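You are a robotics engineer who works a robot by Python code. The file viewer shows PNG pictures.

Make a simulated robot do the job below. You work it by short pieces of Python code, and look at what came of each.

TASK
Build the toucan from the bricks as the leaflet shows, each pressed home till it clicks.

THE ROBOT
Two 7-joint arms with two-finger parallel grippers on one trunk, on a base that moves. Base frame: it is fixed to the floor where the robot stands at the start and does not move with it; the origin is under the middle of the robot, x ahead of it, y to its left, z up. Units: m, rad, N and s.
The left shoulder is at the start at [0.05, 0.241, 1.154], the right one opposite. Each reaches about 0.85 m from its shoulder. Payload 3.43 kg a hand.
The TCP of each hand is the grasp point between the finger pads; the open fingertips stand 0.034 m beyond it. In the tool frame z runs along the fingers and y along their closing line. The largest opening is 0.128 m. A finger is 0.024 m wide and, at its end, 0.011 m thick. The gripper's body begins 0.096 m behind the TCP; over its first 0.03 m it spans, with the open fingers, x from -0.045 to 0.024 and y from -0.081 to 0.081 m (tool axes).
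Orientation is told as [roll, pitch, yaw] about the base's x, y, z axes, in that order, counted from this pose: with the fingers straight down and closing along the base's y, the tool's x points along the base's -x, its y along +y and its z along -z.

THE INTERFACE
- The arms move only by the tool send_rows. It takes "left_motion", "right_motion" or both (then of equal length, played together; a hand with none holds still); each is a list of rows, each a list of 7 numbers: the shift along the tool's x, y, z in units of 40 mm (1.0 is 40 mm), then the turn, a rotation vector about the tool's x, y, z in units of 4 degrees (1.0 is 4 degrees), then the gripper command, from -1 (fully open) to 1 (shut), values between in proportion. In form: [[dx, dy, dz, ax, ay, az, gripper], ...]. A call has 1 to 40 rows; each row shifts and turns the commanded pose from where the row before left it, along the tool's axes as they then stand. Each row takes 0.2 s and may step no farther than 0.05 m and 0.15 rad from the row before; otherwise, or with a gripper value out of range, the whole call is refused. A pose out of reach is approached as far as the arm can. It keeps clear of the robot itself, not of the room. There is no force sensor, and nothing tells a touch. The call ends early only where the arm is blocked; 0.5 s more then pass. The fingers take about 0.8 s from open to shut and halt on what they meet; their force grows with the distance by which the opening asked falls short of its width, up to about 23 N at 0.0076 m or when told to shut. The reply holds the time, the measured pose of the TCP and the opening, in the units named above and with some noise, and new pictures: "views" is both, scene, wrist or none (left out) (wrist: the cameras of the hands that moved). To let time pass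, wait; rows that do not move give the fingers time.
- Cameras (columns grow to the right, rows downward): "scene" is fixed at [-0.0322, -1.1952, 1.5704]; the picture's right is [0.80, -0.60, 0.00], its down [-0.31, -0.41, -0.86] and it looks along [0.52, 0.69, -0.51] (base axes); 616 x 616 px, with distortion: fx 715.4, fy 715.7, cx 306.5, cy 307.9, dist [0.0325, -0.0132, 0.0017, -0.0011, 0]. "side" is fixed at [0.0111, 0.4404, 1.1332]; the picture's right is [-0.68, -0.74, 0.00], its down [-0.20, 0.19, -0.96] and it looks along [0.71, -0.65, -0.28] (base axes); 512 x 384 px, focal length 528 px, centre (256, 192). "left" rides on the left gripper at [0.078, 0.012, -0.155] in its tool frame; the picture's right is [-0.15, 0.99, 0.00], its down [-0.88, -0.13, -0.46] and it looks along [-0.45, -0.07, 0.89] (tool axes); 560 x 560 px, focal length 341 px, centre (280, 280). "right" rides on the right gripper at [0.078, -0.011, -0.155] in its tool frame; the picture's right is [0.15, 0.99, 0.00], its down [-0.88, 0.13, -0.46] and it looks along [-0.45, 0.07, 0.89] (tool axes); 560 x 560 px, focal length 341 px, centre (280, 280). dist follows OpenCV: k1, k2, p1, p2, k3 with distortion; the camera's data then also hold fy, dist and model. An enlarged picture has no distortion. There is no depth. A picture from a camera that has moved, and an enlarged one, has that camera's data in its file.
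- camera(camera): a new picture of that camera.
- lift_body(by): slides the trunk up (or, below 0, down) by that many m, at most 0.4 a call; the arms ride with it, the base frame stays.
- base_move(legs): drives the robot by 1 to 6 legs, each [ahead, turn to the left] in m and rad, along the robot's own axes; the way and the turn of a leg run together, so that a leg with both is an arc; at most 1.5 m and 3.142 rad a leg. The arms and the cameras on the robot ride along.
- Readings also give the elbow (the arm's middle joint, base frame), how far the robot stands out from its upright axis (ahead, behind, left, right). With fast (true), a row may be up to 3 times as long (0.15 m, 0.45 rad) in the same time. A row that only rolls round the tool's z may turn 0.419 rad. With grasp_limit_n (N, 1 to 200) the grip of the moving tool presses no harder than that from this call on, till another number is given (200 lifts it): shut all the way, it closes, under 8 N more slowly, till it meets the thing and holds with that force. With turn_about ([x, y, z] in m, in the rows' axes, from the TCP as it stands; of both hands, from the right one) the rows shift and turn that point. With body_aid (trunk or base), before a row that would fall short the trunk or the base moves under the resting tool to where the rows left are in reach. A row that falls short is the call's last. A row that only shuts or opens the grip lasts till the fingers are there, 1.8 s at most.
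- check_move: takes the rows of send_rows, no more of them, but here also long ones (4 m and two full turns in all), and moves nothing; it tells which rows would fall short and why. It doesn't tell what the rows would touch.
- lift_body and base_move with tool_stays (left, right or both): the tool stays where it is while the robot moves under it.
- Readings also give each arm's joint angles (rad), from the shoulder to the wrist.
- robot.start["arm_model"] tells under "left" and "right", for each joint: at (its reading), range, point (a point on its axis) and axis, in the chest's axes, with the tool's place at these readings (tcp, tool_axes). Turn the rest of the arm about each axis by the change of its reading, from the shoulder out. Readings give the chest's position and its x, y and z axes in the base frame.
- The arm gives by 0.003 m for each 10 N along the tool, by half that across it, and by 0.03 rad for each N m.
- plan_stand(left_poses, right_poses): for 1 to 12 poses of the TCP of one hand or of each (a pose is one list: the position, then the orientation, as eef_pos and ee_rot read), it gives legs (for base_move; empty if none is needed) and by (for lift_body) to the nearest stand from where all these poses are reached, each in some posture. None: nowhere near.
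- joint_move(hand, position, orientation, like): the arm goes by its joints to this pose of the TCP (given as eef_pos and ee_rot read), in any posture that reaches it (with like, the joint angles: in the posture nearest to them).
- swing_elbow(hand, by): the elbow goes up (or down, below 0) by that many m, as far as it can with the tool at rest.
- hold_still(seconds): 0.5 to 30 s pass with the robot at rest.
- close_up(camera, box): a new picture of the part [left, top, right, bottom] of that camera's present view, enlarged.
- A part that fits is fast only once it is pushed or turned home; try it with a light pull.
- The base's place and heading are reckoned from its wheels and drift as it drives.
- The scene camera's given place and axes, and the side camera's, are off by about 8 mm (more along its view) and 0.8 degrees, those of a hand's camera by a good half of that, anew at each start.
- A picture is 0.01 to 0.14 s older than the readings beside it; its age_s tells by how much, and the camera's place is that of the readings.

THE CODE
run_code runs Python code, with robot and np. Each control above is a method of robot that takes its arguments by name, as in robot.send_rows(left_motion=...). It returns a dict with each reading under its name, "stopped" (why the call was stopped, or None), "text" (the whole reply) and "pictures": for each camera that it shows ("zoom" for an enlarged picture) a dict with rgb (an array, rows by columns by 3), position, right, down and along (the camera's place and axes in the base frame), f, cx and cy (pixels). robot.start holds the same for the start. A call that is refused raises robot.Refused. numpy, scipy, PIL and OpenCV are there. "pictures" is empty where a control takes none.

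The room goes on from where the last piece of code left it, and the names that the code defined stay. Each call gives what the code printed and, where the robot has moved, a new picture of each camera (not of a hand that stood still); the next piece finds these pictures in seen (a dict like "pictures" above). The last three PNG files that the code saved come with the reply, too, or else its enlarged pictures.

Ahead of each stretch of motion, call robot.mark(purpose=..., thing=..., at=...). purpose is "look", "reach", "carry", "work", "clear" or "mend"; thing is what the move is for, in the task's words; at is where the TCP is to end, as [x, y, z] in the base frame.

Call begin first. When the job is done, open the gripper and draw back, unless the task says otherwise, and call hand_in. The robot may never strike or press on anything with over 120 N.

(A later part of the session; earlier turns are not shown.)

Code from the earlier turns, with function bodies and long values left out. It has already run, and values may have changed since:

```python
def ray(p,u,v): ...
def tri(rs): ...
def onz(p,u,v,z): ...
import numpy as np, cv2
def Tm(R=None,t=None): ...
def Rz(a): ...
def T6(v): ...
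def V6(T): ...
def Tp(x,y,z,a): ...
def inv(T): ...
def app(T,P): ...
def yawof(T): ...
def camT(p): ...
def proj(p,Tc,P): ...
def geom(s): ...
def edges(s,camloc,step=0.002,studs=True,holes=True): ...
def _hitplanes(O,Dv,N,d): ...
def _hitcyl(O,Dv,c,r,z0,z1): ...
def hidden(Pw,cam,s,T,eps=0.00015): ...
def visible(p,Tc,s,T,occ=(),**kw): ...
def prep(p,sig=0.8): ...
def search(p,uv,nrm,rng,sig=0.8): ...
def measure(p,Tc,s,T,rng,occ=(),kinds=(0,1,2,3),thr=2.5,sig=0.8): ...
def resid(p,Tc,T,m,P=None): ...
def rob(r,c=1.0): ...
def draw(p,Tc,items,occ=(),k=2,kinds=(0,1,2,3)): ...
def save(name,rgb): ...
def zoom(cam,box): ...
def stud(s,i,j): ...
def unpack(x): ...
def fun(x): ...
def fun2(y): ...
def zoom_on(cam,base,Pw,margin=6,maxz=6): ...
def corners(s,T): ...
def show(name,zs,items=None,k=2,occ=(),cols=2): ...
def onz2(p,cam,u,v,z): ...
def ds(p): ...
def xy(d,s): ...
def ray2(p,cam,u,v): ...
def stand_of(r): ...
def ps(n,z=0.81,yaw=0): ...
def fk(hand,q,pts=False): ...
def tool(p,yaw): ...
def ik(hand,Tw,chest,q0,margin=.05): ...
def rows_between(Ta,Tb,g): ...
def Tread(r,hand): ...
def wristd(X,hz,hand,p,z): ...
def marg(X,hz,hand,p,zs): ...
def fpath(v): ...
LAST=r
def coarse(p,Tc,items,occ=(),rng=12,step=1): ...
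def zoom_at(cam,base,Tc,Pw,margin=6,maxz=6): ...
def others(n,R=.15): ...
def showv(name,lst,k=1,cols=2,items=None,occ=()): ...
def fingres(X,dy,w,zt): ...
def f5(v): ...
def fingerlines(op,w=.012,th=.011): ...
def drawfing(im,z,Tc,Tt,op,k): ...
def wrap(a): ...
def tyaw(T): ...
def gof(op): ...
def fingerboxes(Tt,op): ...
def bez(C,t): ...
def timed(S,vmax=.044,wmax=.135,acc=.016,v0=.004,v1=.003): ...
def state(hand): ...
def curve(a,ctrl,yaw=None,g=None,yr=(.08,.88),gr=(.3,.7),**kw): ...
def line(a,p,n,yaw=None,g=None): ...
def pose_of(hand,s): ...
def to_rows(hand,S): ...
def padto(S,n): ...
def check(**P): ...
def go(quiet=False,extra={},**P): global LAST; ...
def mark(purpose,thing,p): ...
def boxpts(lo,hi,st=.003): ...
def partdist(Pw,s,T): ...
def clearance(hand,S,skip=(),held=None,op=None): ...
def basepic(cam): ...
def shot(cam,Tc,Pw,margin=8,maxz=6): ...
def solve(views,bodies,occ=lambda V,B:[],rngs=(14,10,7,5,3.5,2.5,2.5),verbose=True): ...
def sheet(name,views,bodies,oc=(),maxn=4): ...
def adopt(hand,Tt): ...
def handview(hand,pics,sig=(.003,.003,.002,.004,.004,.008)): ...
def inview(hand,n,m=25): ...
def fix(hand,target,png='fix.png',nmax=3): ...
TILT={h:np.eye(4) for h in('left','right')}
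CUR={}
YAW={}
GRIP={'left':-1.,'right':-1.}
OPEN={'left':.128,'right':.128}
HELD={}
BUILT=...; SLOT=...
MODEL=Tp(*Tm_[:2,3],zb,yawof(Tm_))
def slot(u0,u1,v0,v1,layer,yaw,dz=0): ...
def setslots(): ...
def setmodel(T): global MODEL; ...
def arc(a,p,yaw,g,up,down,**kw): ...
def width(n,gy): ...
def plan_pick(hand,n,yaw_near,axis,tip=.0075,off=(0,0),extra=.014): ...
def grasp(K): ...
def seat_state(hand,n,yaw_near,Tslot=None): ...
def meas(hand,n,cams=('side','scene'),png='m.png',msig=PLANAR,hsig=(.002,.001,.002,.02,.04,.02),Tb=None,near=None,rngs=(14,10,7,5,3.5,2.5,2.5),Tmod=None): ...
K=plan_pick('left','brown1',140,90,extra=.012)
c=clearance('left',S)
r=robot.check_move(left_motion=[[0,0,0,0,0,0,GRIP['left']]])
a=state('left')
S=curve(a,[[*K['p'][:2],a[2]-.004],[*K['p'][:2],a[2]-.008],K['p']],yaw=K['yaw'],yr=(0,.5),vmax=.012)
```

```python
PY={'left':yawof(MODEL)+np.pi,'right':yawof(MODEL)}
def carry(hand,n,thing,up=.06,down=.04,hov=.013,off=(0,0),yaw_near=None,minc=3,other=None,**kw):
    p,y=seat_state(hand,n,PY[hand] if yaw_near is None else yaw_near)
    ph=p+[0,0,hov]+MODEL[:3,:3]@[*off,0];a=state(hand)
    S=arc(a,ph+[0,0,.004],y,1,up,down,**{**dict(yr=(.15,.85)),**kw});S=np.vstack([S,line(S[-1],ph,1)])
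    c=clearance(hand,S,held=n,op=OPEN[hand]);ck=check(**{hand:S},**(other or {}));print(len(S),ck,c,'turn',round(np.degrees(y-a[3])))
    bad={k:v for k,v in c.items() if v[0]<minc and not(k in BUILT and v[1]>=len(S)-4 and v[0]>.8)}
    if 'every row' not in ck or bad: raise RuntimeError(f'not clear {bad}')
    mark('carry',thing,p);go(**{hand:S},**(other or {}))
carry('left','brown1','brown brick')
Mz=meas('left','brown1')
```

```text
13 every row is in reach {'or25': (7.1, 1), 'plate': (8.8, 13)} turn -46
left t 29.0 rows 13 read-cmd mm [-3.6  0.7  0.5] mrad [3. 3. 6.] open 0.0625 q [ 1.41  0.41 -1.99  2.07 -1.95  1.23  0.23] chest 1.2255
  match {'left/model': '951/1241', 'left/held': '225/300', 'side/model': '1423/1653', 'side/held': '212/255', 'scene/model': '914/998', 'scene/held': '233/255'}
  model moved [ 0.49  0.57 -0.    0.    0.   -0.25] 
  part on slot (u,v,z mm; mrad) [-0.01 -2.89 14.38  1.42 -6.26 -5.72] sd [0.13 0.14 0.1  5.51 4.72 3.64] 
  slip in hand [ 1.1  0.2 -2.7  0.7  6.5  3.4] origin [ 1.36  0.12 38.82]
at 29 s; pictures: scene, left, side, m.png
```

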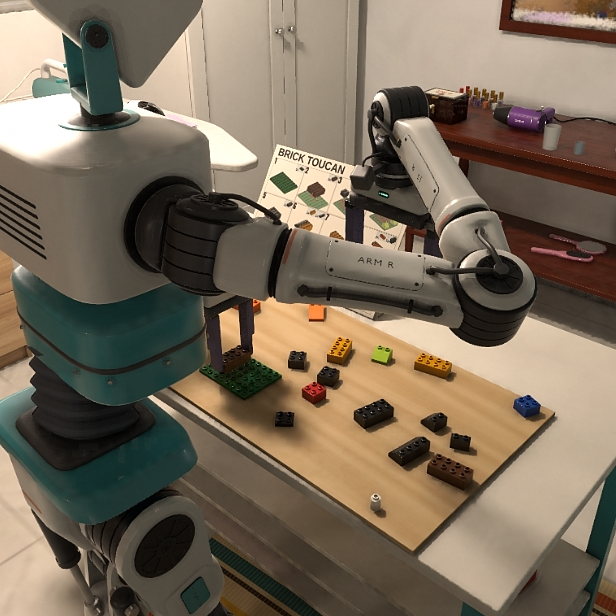

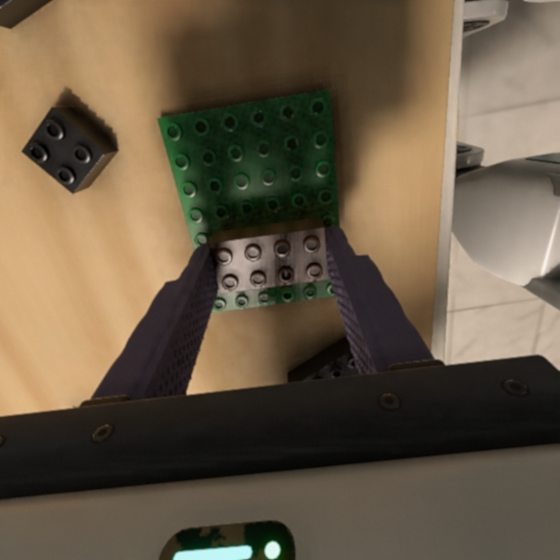

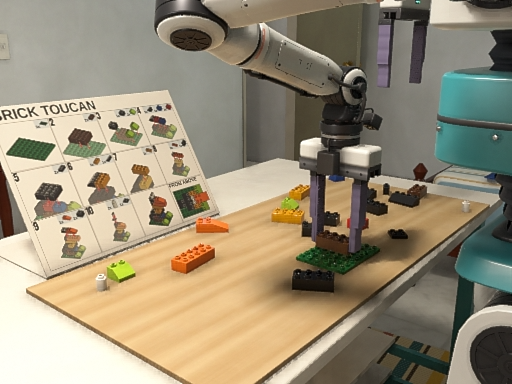

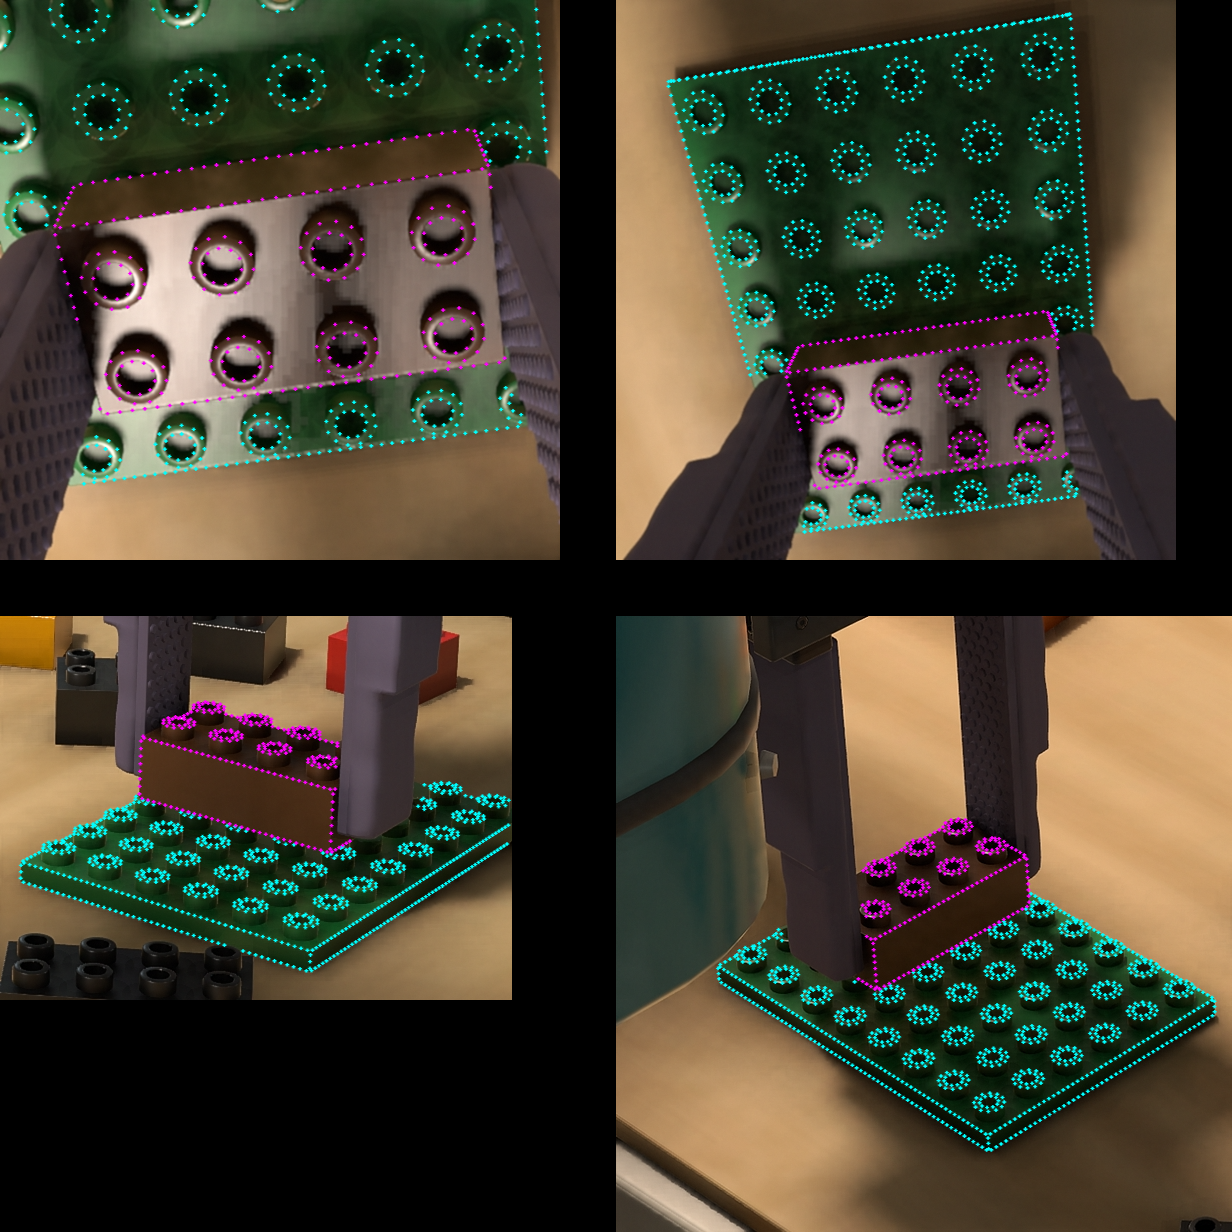

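```python
CAL=[]
def take(hand,n,Mz):
    CAL.append((hand,Tread(LAST,hand),Mz['Tt'].copy(),CUR[hand].copy()))
    adopt(hand,Mz['Tt']);setmodel(Mz['Tm']);HELD[n]=inv(CUR[hand])@Mz['Tb']
def align(hand,n,h,rows=2,off=(0,0),gain=1.):
    a=state(hand);p,y=seat_state(hand,n,a[3]);p=p+[0,0,h]+MODEL[:3,:3]@[*off,0]
    p[:2]=a[:2]+gain*(p[:2]-a[:2])
    S=line(a,p,rows,yaw=y)
    if rows>1: 
        f=np.minimum(1,np.arange(1,rows+1)/(rows-.7))[:,None];S[:,[0,1,3]]=a[[0,1,3]]+f*(S[-1,[0,1,3]]-a[[0,1,3]])
    go(**{hand:S})
take('left','brown1',Mz);align('left','brown1',.0065,3)
Mz=meas('left','brown1',rngs=(10,7,5,3.5,2.5,2.5))
```

```text
tool seen-cmd mm [-0.87  2.22  1.3 ] mrad [ 0.7 -0.2  2.5]
left t 29.9 rows 3 read-cmd mm [ 0.4 -1.   1.2] mrad [-0.  1.  2.] open 0.0625 q [ 1.39  0.4  -2.    2.04 -1.97  1.22  0.22] chest 1.2255
  match {'left/model': '1017/1287', 'left/held': '239/295', 'side/model': '1295/1511', 'side/held': '216/252', 'scene/model': '837/939', 'scene/held': '224/250'}
  model moved [ 0.02 -0.01 -0.    0.    0.    0.  ] 
  part on slot (u,v,z mm; mrad) [ 0.99  1.13  5.5   1.99 -9.99  1.72] sd [0.14 0.15 0.11 5.7  5.07 3.7 ] 
  slip in hand [-0.1 -0.   0.  -0.2  3.8  0.3] origin [ 1.4   0.08 38.83]
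at 30 s; pictures: scene, left, side, m.png
```

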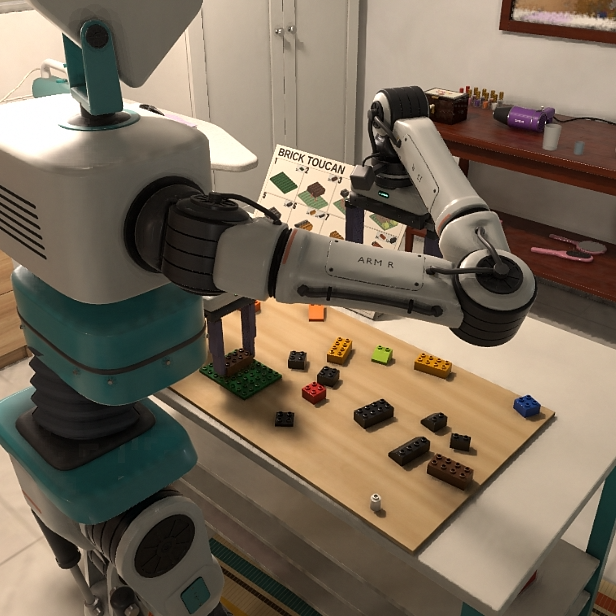

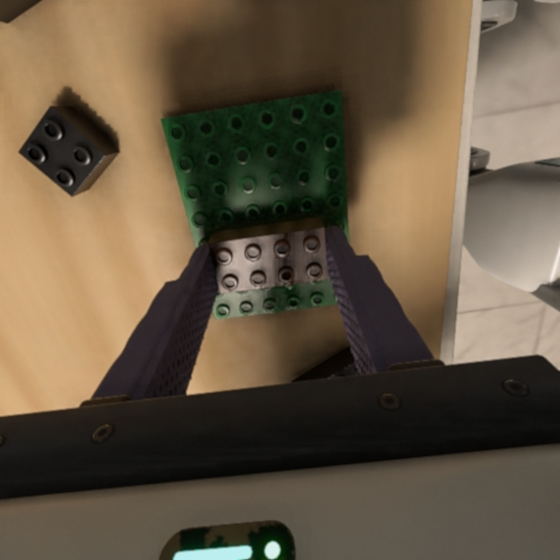

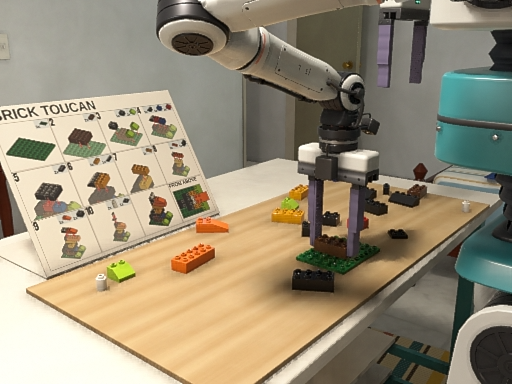

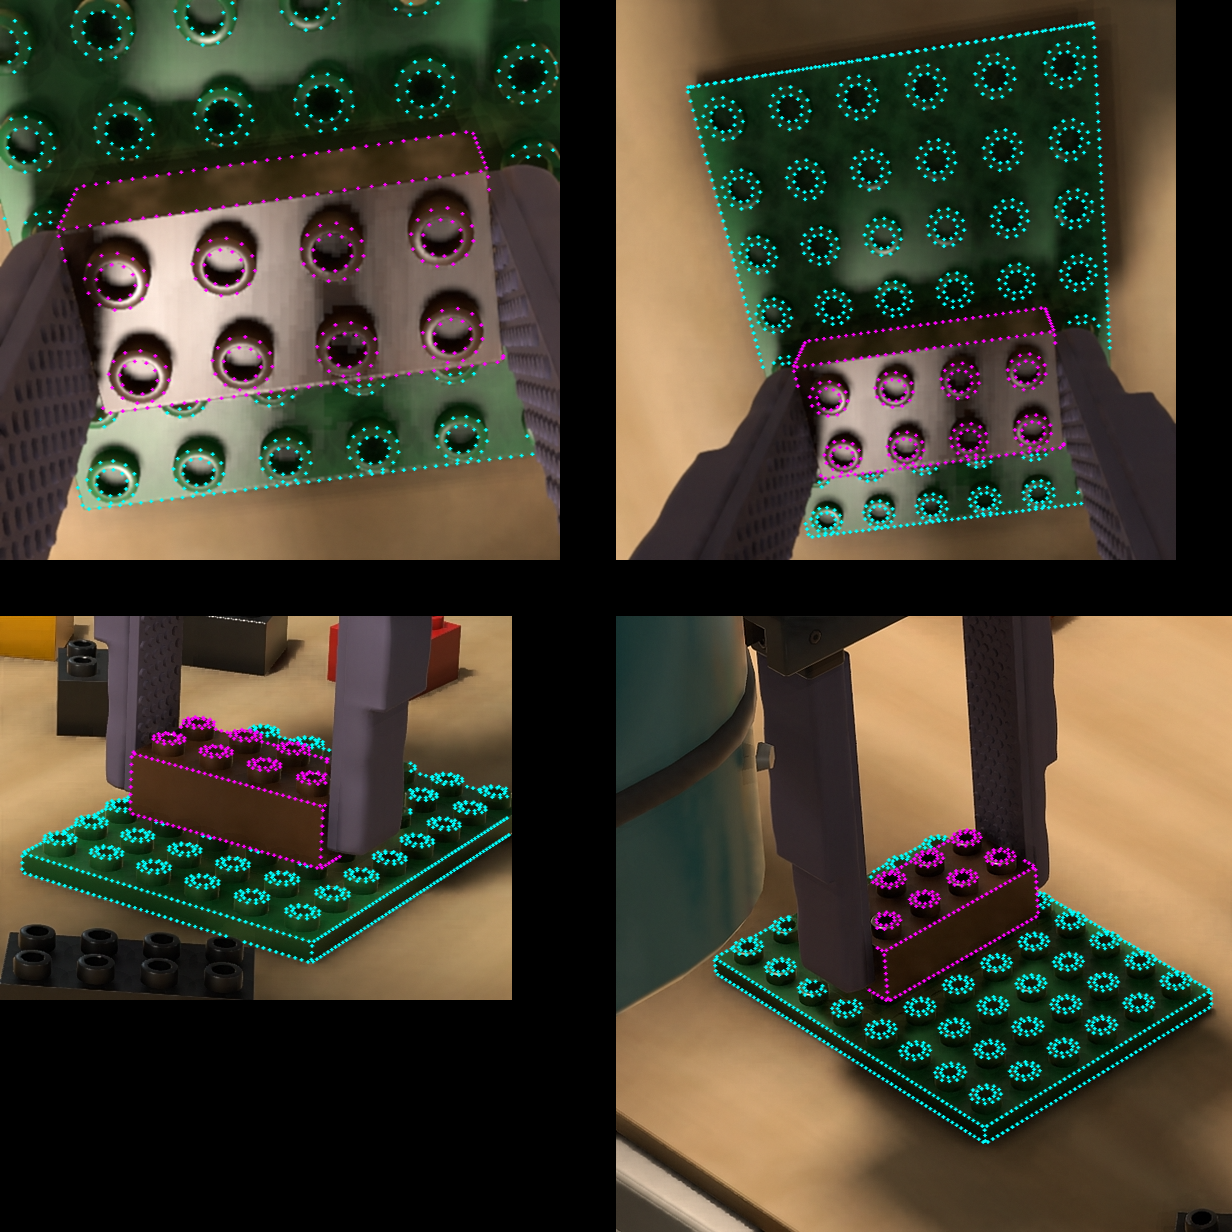

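```python
take('left','brown1',Mz);align('left','brown1',.0048,2)
Mz=meas('left','brown1',rngs=(10,7,5,3.5,2.5,2.5))
```

```text
tool seen-cmd mm [ 0.96 -1.07  0.99] mrad [ 0.7 -0.1 -2. ]
left t 30.7 rows 2 read-cmd mm [-0.6  0.8  1.7] mrad [-0.  1.  3.] open 0.0625 q [ 1.4   0.4  -2.02  2.05 -1.96  1.2   0.24] chest 1.2256
  match {'left/model': '987/1271', 'left/held': '235/297', 'side/model': '1238/1472', 'side/held': '211/254', 'scene/model': '828/932', 'scene/held': '207/252'}
  model moved [ 0.23 -0.2  -0.    0.   -0.    1.05] 
  part on slot (u,v,z mm; mrad) [ 0.36 -0.5   4.03  3.42 -6.91  1.01] sd [0.13 0.15 0.1  5.76 5.   3.66] 
  slip in hand [ 0.   0.   0.   0.3 -2.6  0.4] origin [ 1.34  0.07 38.88]
at 31 s; pictures: scene, side, m.png
```

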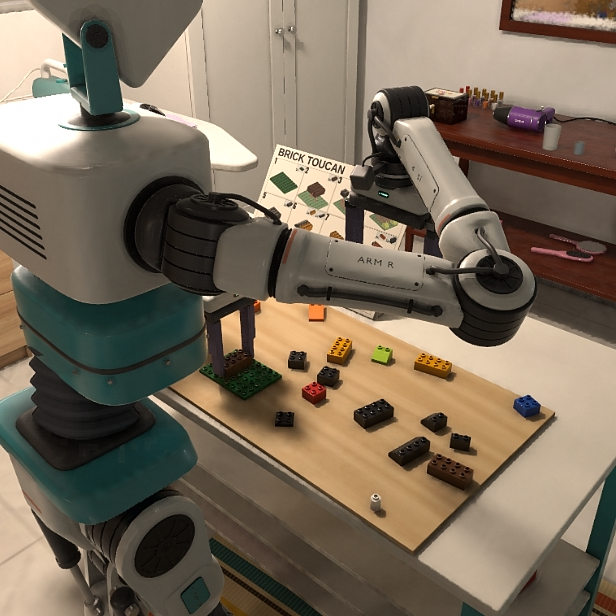

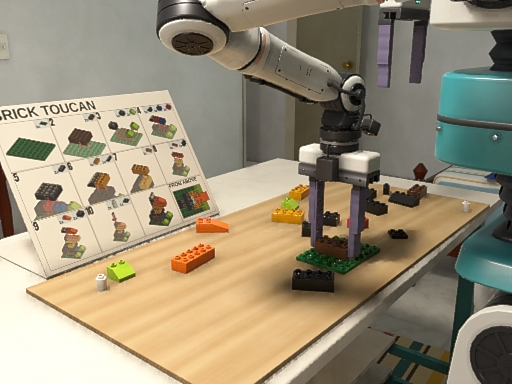

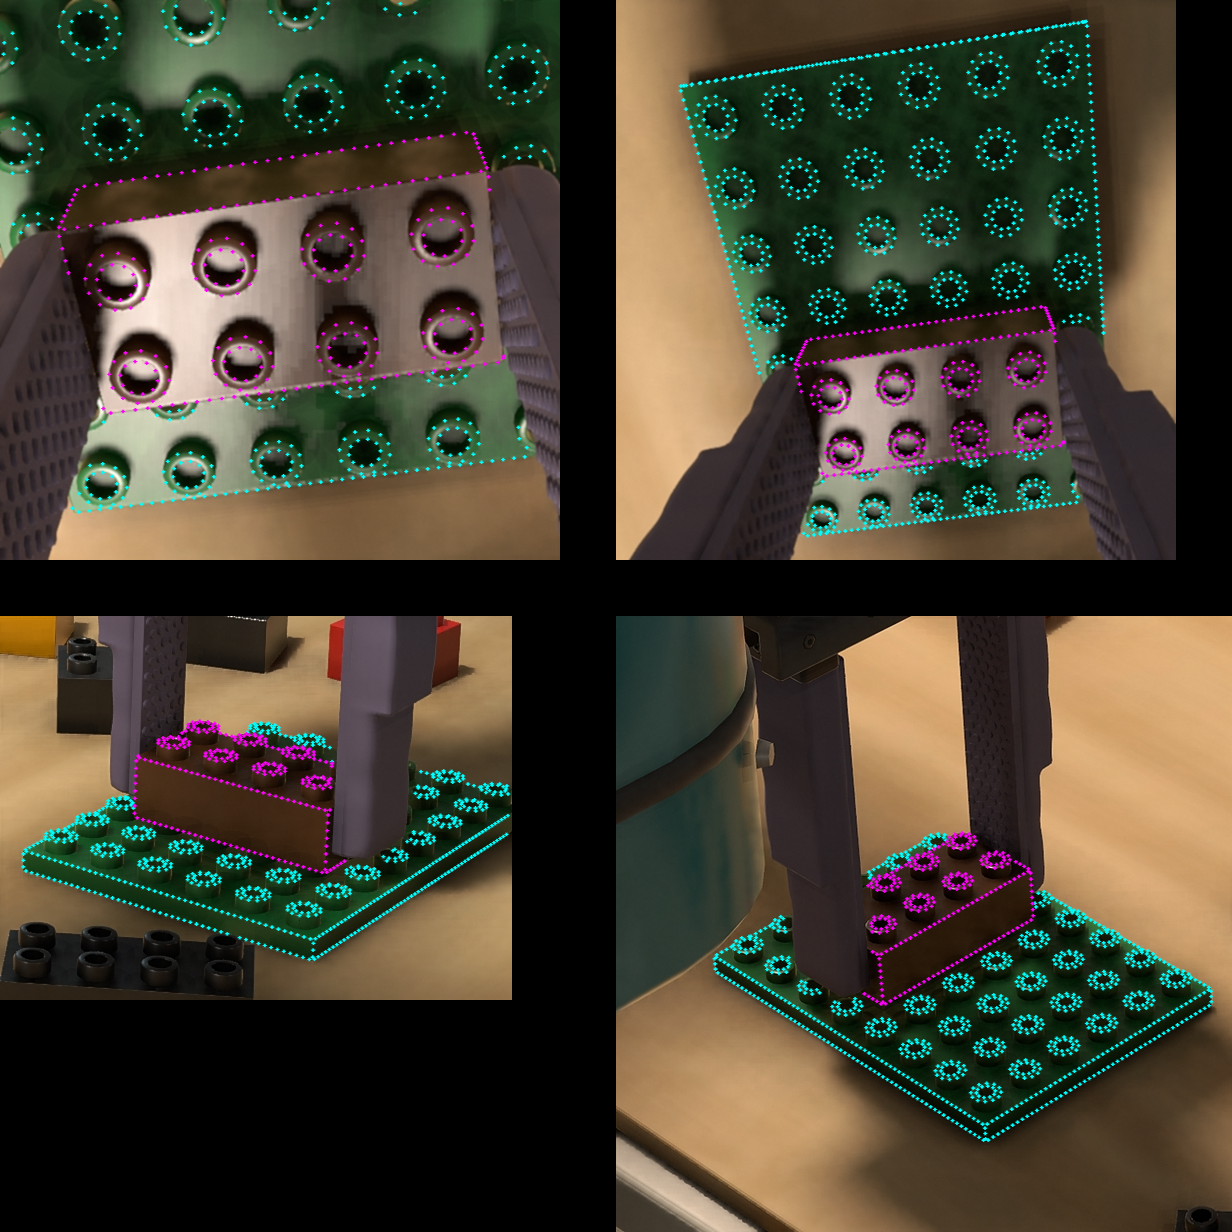

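```python
take('left','brown1',Mz)
p,y=seat_state('left','brown1',YAW['left']);a=state('left')
mark('work','brown brick',p)
SEAT=p.copy()
go(left=line(a,[*(a[:2]+p[:2])/2,p[2]-.005],4))
def meas_pressed(hand,n,**kw):
    keep=CUR[hand].copy();Tb=MODEL@SLOT[n]
    CUR[hand]=tool([*keep[:2,3],SEAT[2]],YAW[hand])@TILT[hand]
    try: Mz=meas(hand,n,Tb=Tb,**kw)
    finally: CUR[hand]=keep
    print('  tool above command mm',((Mz['Tt'][:3,3]-keep[:3,3])*1e3).round(2));return Mz
Mz=meas_pressed('left','brown1')
```

```text
tool seen-cmd mm [0.66 0.74 0.72] mrad [ 1.1 -0.5 -2.5]
left t 31.9 rows 4 read-cmd mm [-0.8 -0.2 -5.9] mrad [5. 5. 6.] open 0.0625 q [ 1.4   0.4  -2.02  2.04 -1.98  1.19  0.23] chest 1.2264
  match {'left/model': '996/1306', 'left/held': '211/298', 'side/model': '1268/1497', 'side/held': '205/244', 'scene/model': '862/939', 'scene/held': '191/256'}
  model moved [ 0.61 -0.7  -0.   -0.   -0.    1.88] 
  part on slot (u,v,z mm; mrad) [-0.01  0.02  1.25  4.2   0.2  -1.97] sd [0.13 0.15 0.11 5.97 5.05 3.74] 
  slip in hand [ 0.2  0.  -0.  -0.8 -6.4 -0.3] origin [ 1.29  0.08 38.85]
  tool above command mm [-0.39 -0.55  6.22]
at 32 s; pictures: scene, left, side, m.png
```

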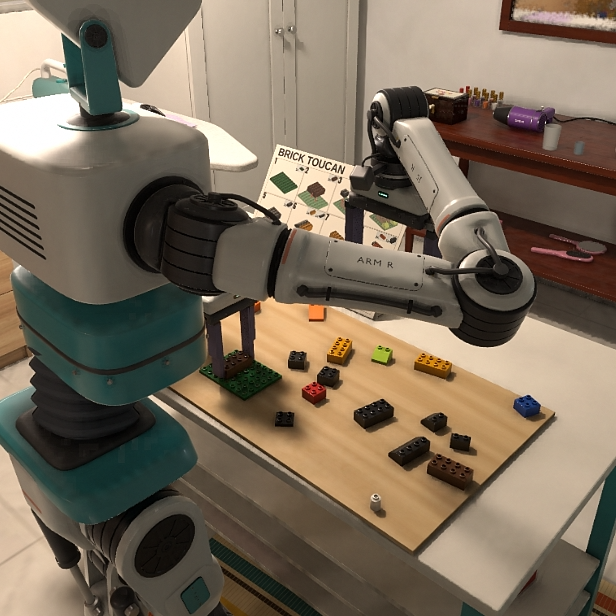

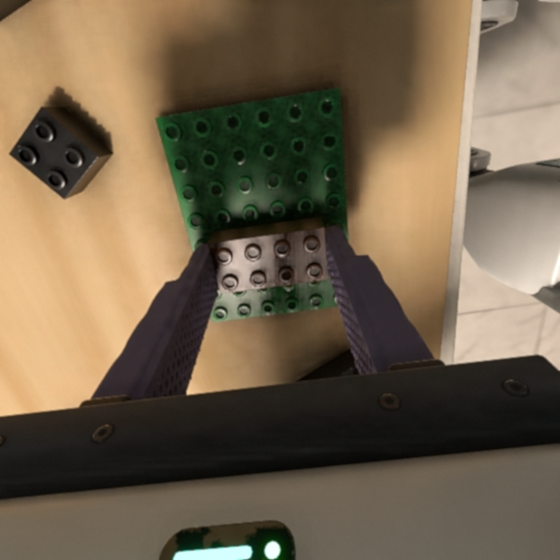

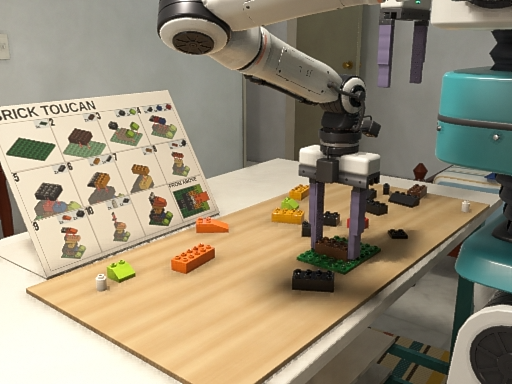

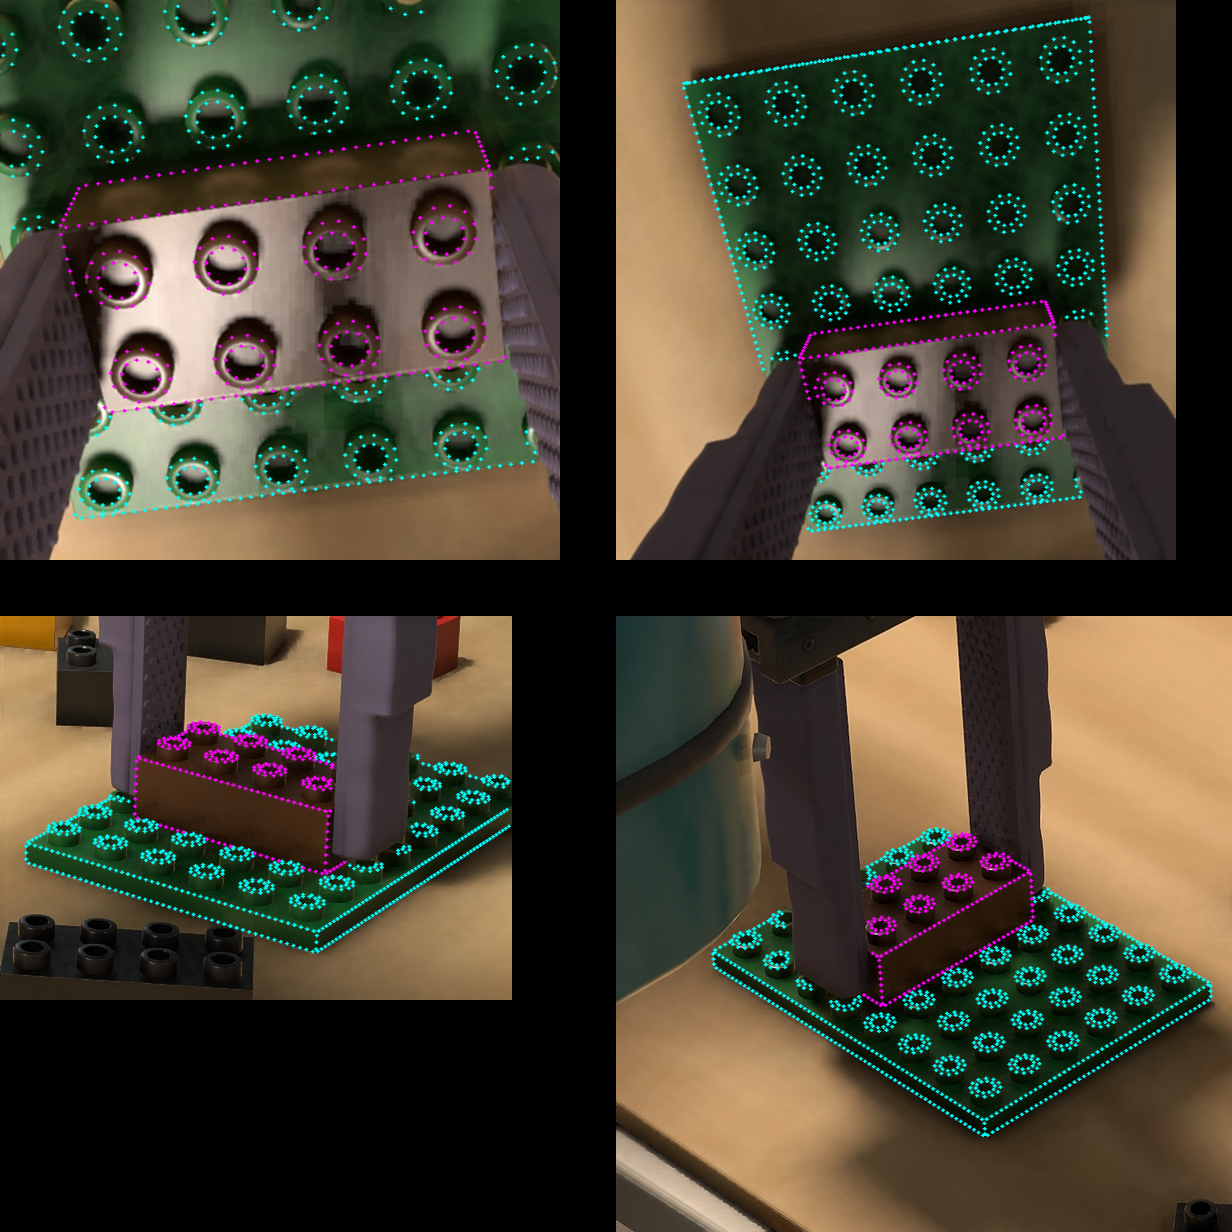

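```python
setmodel(Mz['Tm']);a=state('left')
go(left=line(a,a[:3]-[0,0,.004],3))
Mz=meas_pressed('left','brown1')
```

```text
left t 32.6 rows 3 read-cmd mm [-0.7 -0.4 -9.8] mrad [-0.  4.  5.] open 0.0625 q [ 1.4   0.4  -2.02  2.04 -1.97  1.2   0.23] chest 1.2265
  match {'left/model': '999/1312', 'left/held': '232/295', 'side/model': '1269/1507', 'side/held': '199/234', 'scene/model': '851/931', 'scene/held': '194/247'}
  model moved [ 0.06 -0.01 -0.    0.   -0.   -0.06] 
  part on slot (u,v,z mm; mrad) [ 0.02  0.03  0.19  2.1  -4.49 -1.63] sd [0.14 0.15 0.1  5.77 5.1  3.7 ] 
  slip in hand [ 0.1 -0.  -0.1 -2.  -2.3 -0.6] origin [ 1.3   0.07 38.78]
  tool above command mm [-0.36 -0.59  9.08]
at 33 s; pictures: scene, side, m.png
```

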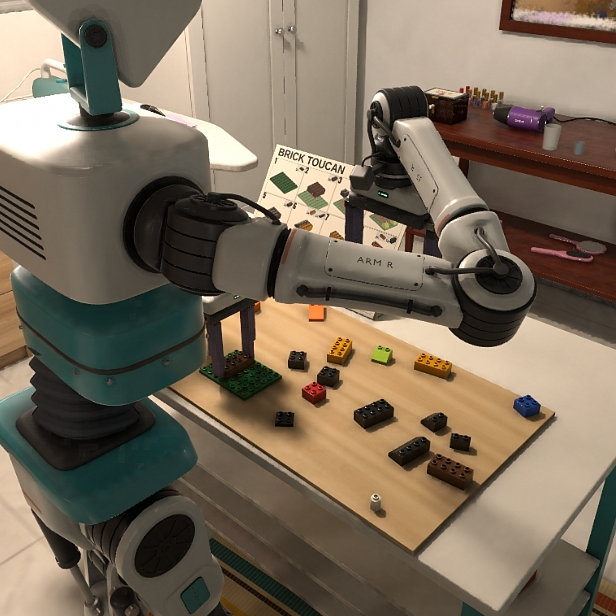

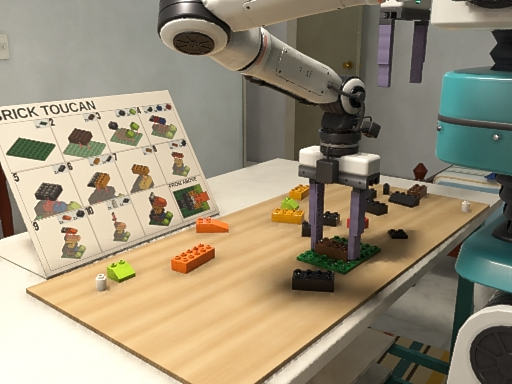

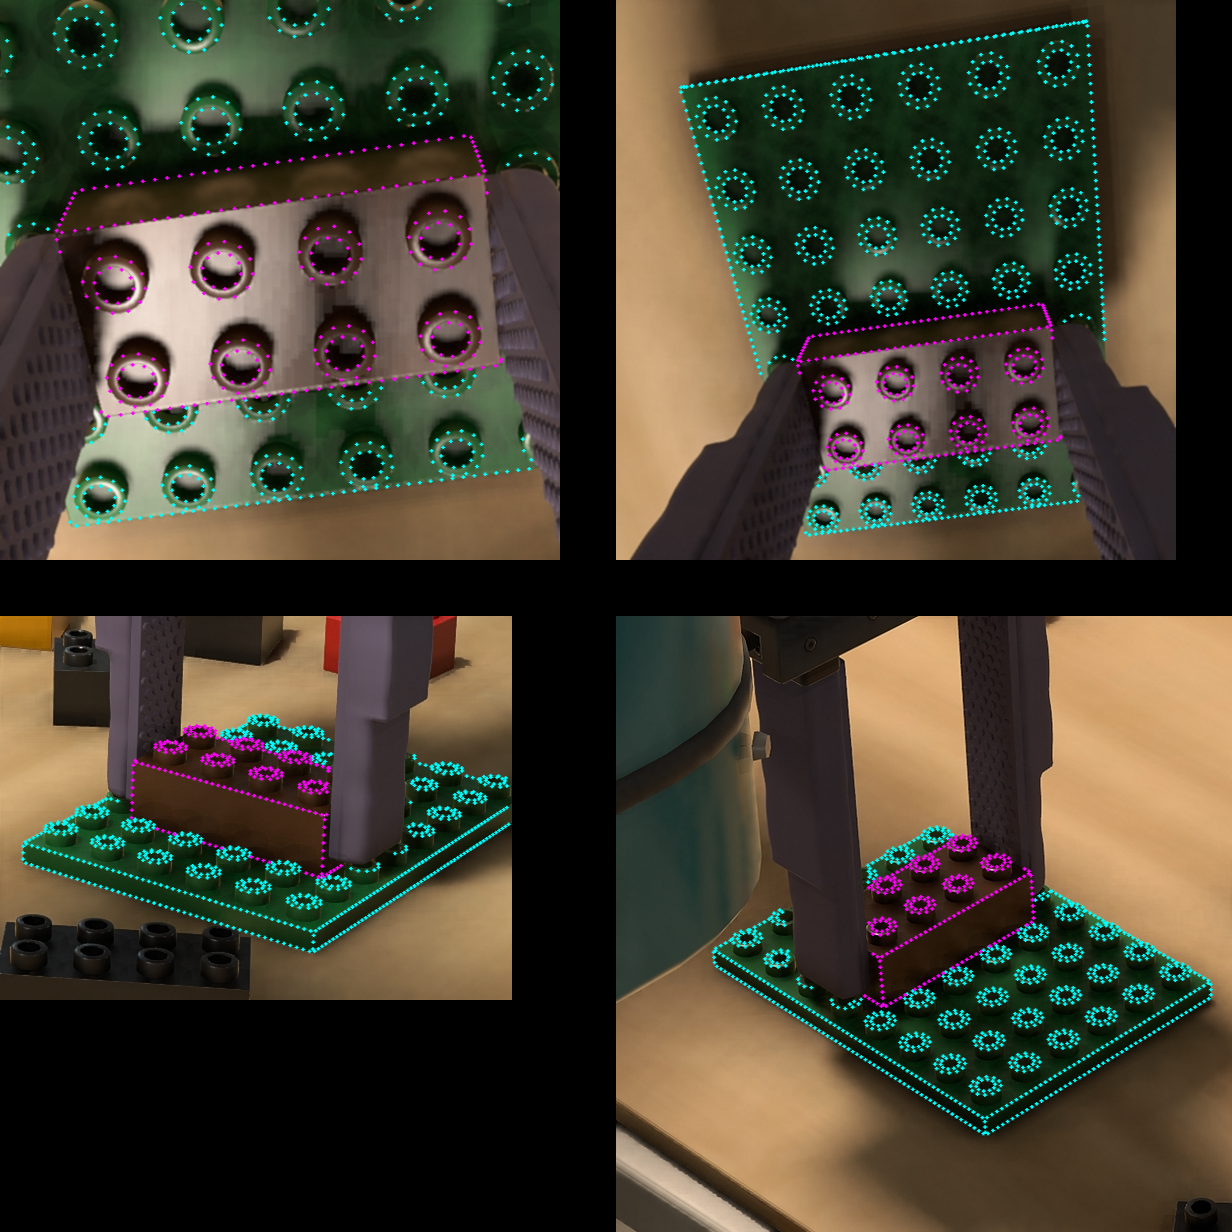

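```python
setmodel(Mz['Tm']);a=state('left')
go(left=line(a,a[:3]-[0,0,.0025],2))
Mz=meas_pressed('left','brown1')
```

```text
left t 33.3 rows 2 read-cmd mm [ -0.7  -0.4 -12.2] mrad [-0.  4.  5.] open 0.0625 q [ 1.4   0.4  -2.02  2.03 -1.97  1.2   0.22] chest 1.2259
  match {'left/model': '1016/1327', 'left/held': '229/294', 'side/model': '1267/1509', 'side/held': '196/234', 'scene/model': '839/931', 'scene/held': '196/247'}
  model moved [ 0.    0.01 -0.    0.   -0.    0.15] 
  part on slot (u,v,z mm; mrad) [ 0.01  0.02  0.13  1.04 -3.74 -0.57] sd [0.14 0.15 0.1  5.79 5.06 3.75] 
  slip in hand [ 0.1 -0.  -0.1 -2.6 -3.1 -1.8] origin [ 1.27  0.08 38.83]
  tool above command mm [-0.33 -0.61 11.57]
at 33 s; pictures: scene, side, m.png
```

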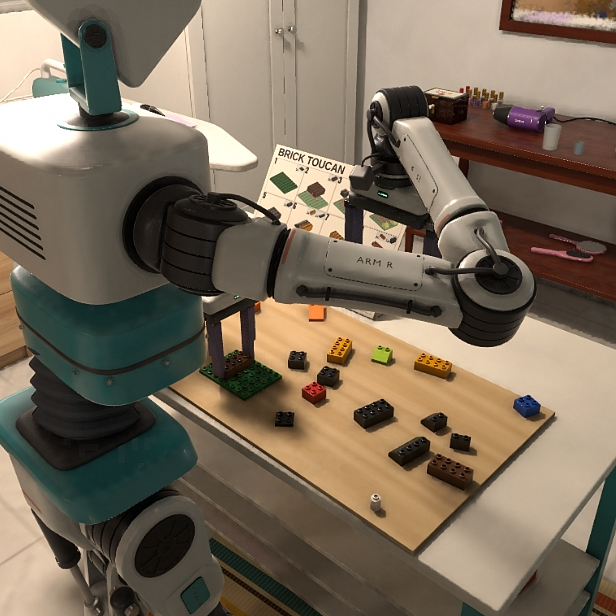

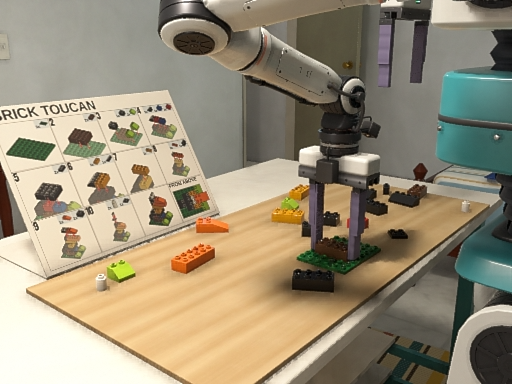

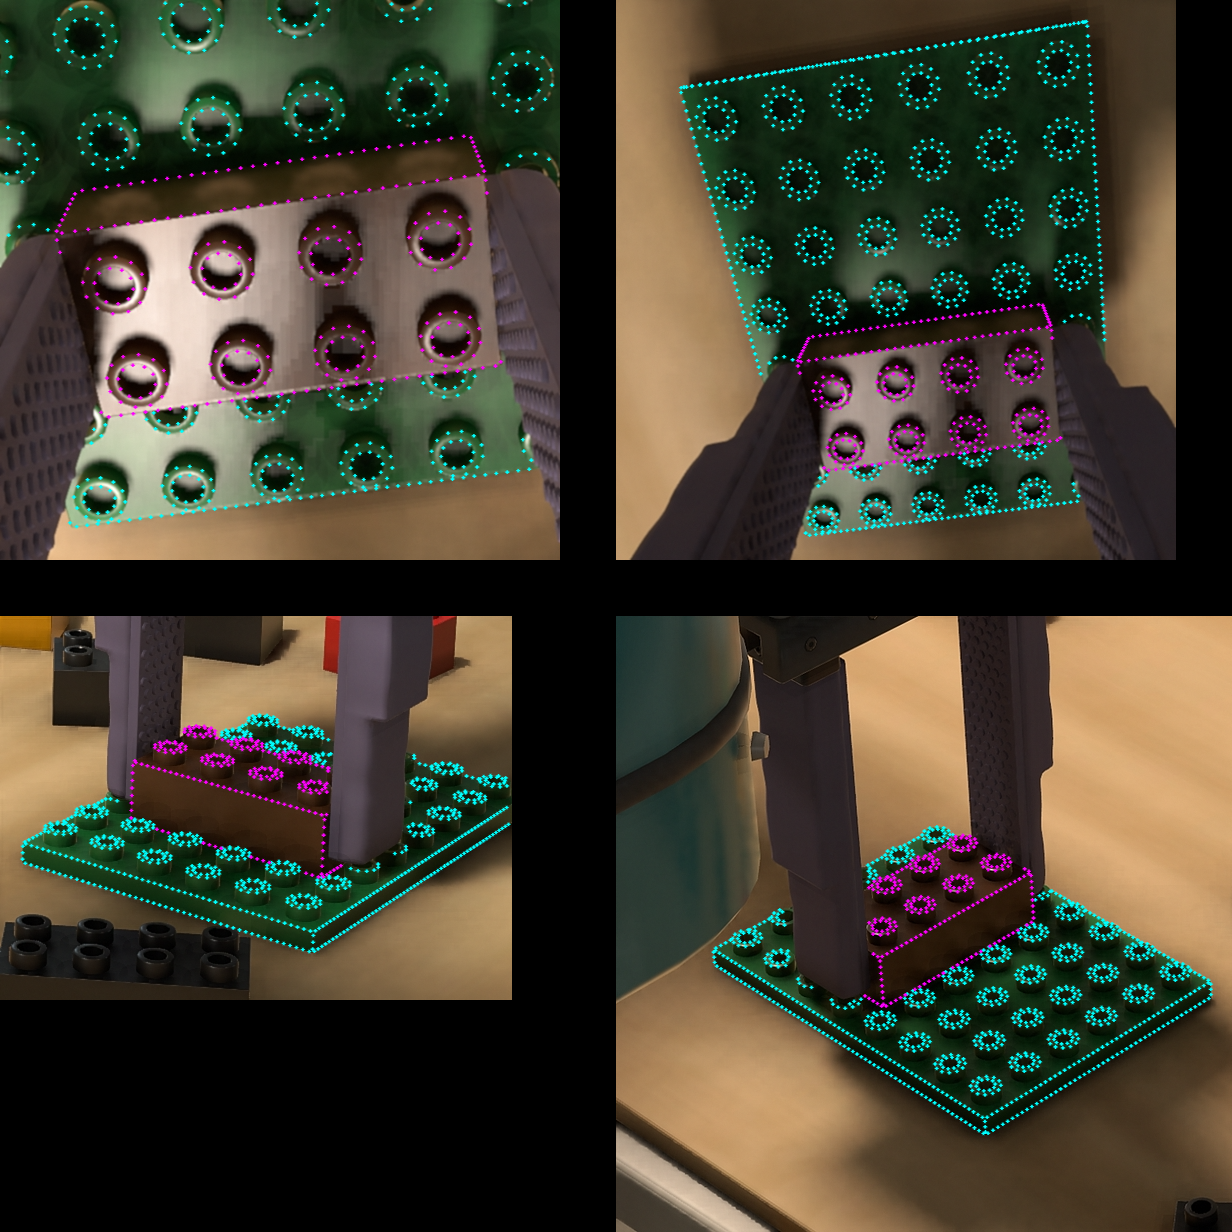

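```python
FREE=np.array([.002,.002,.003,.02,.02,.02])
def pull(hand,n,h=.0025,**kw):
    a=state(hand);go(**{hand:line(a,[*a[:2],SEAT[2]+h],3)})
    Tmod=Tm(None,[0,0,h])@MODEL
    return meas(hand,n,Tb=Tmod@SLOT[n],Tmod=Tmod,msig=FREE,**kw)
Mz=pull('left','brown1')
```

```text
left t 34.3 rows 3 read-cmd mm [-1.  -1.1 -1.4] mrad [2. 2. 3.] open 0.0625 q [ 1.4   0.4  -2.01  2.05 -1.97  1.2   0.23] chest 1.2255
  match {'left/model': '1004/1324', 'left/held': '221/301', 'side/model': '1274/1509', 'side/held': '207/238', 'scene/model': '849/931', 'scene/held': '200/252'}
  model moved [-0.63  0.67  2.42  1.44  0.31  1.38] 
  part on slot (u,v,z mm; mrad) [ 0.02 -0.02  0.15  0.97 -4.19 -1.51] sd [0.13 0.15 0.1  5.69 4.82 3.72] 
  slip in hand [ 0.1  0.  -0.1 -2.1 -2.6 -0.9] origin [ 1.31  0.12 38.75]
at 34 s; pictures: scene, left, side, m.png
```

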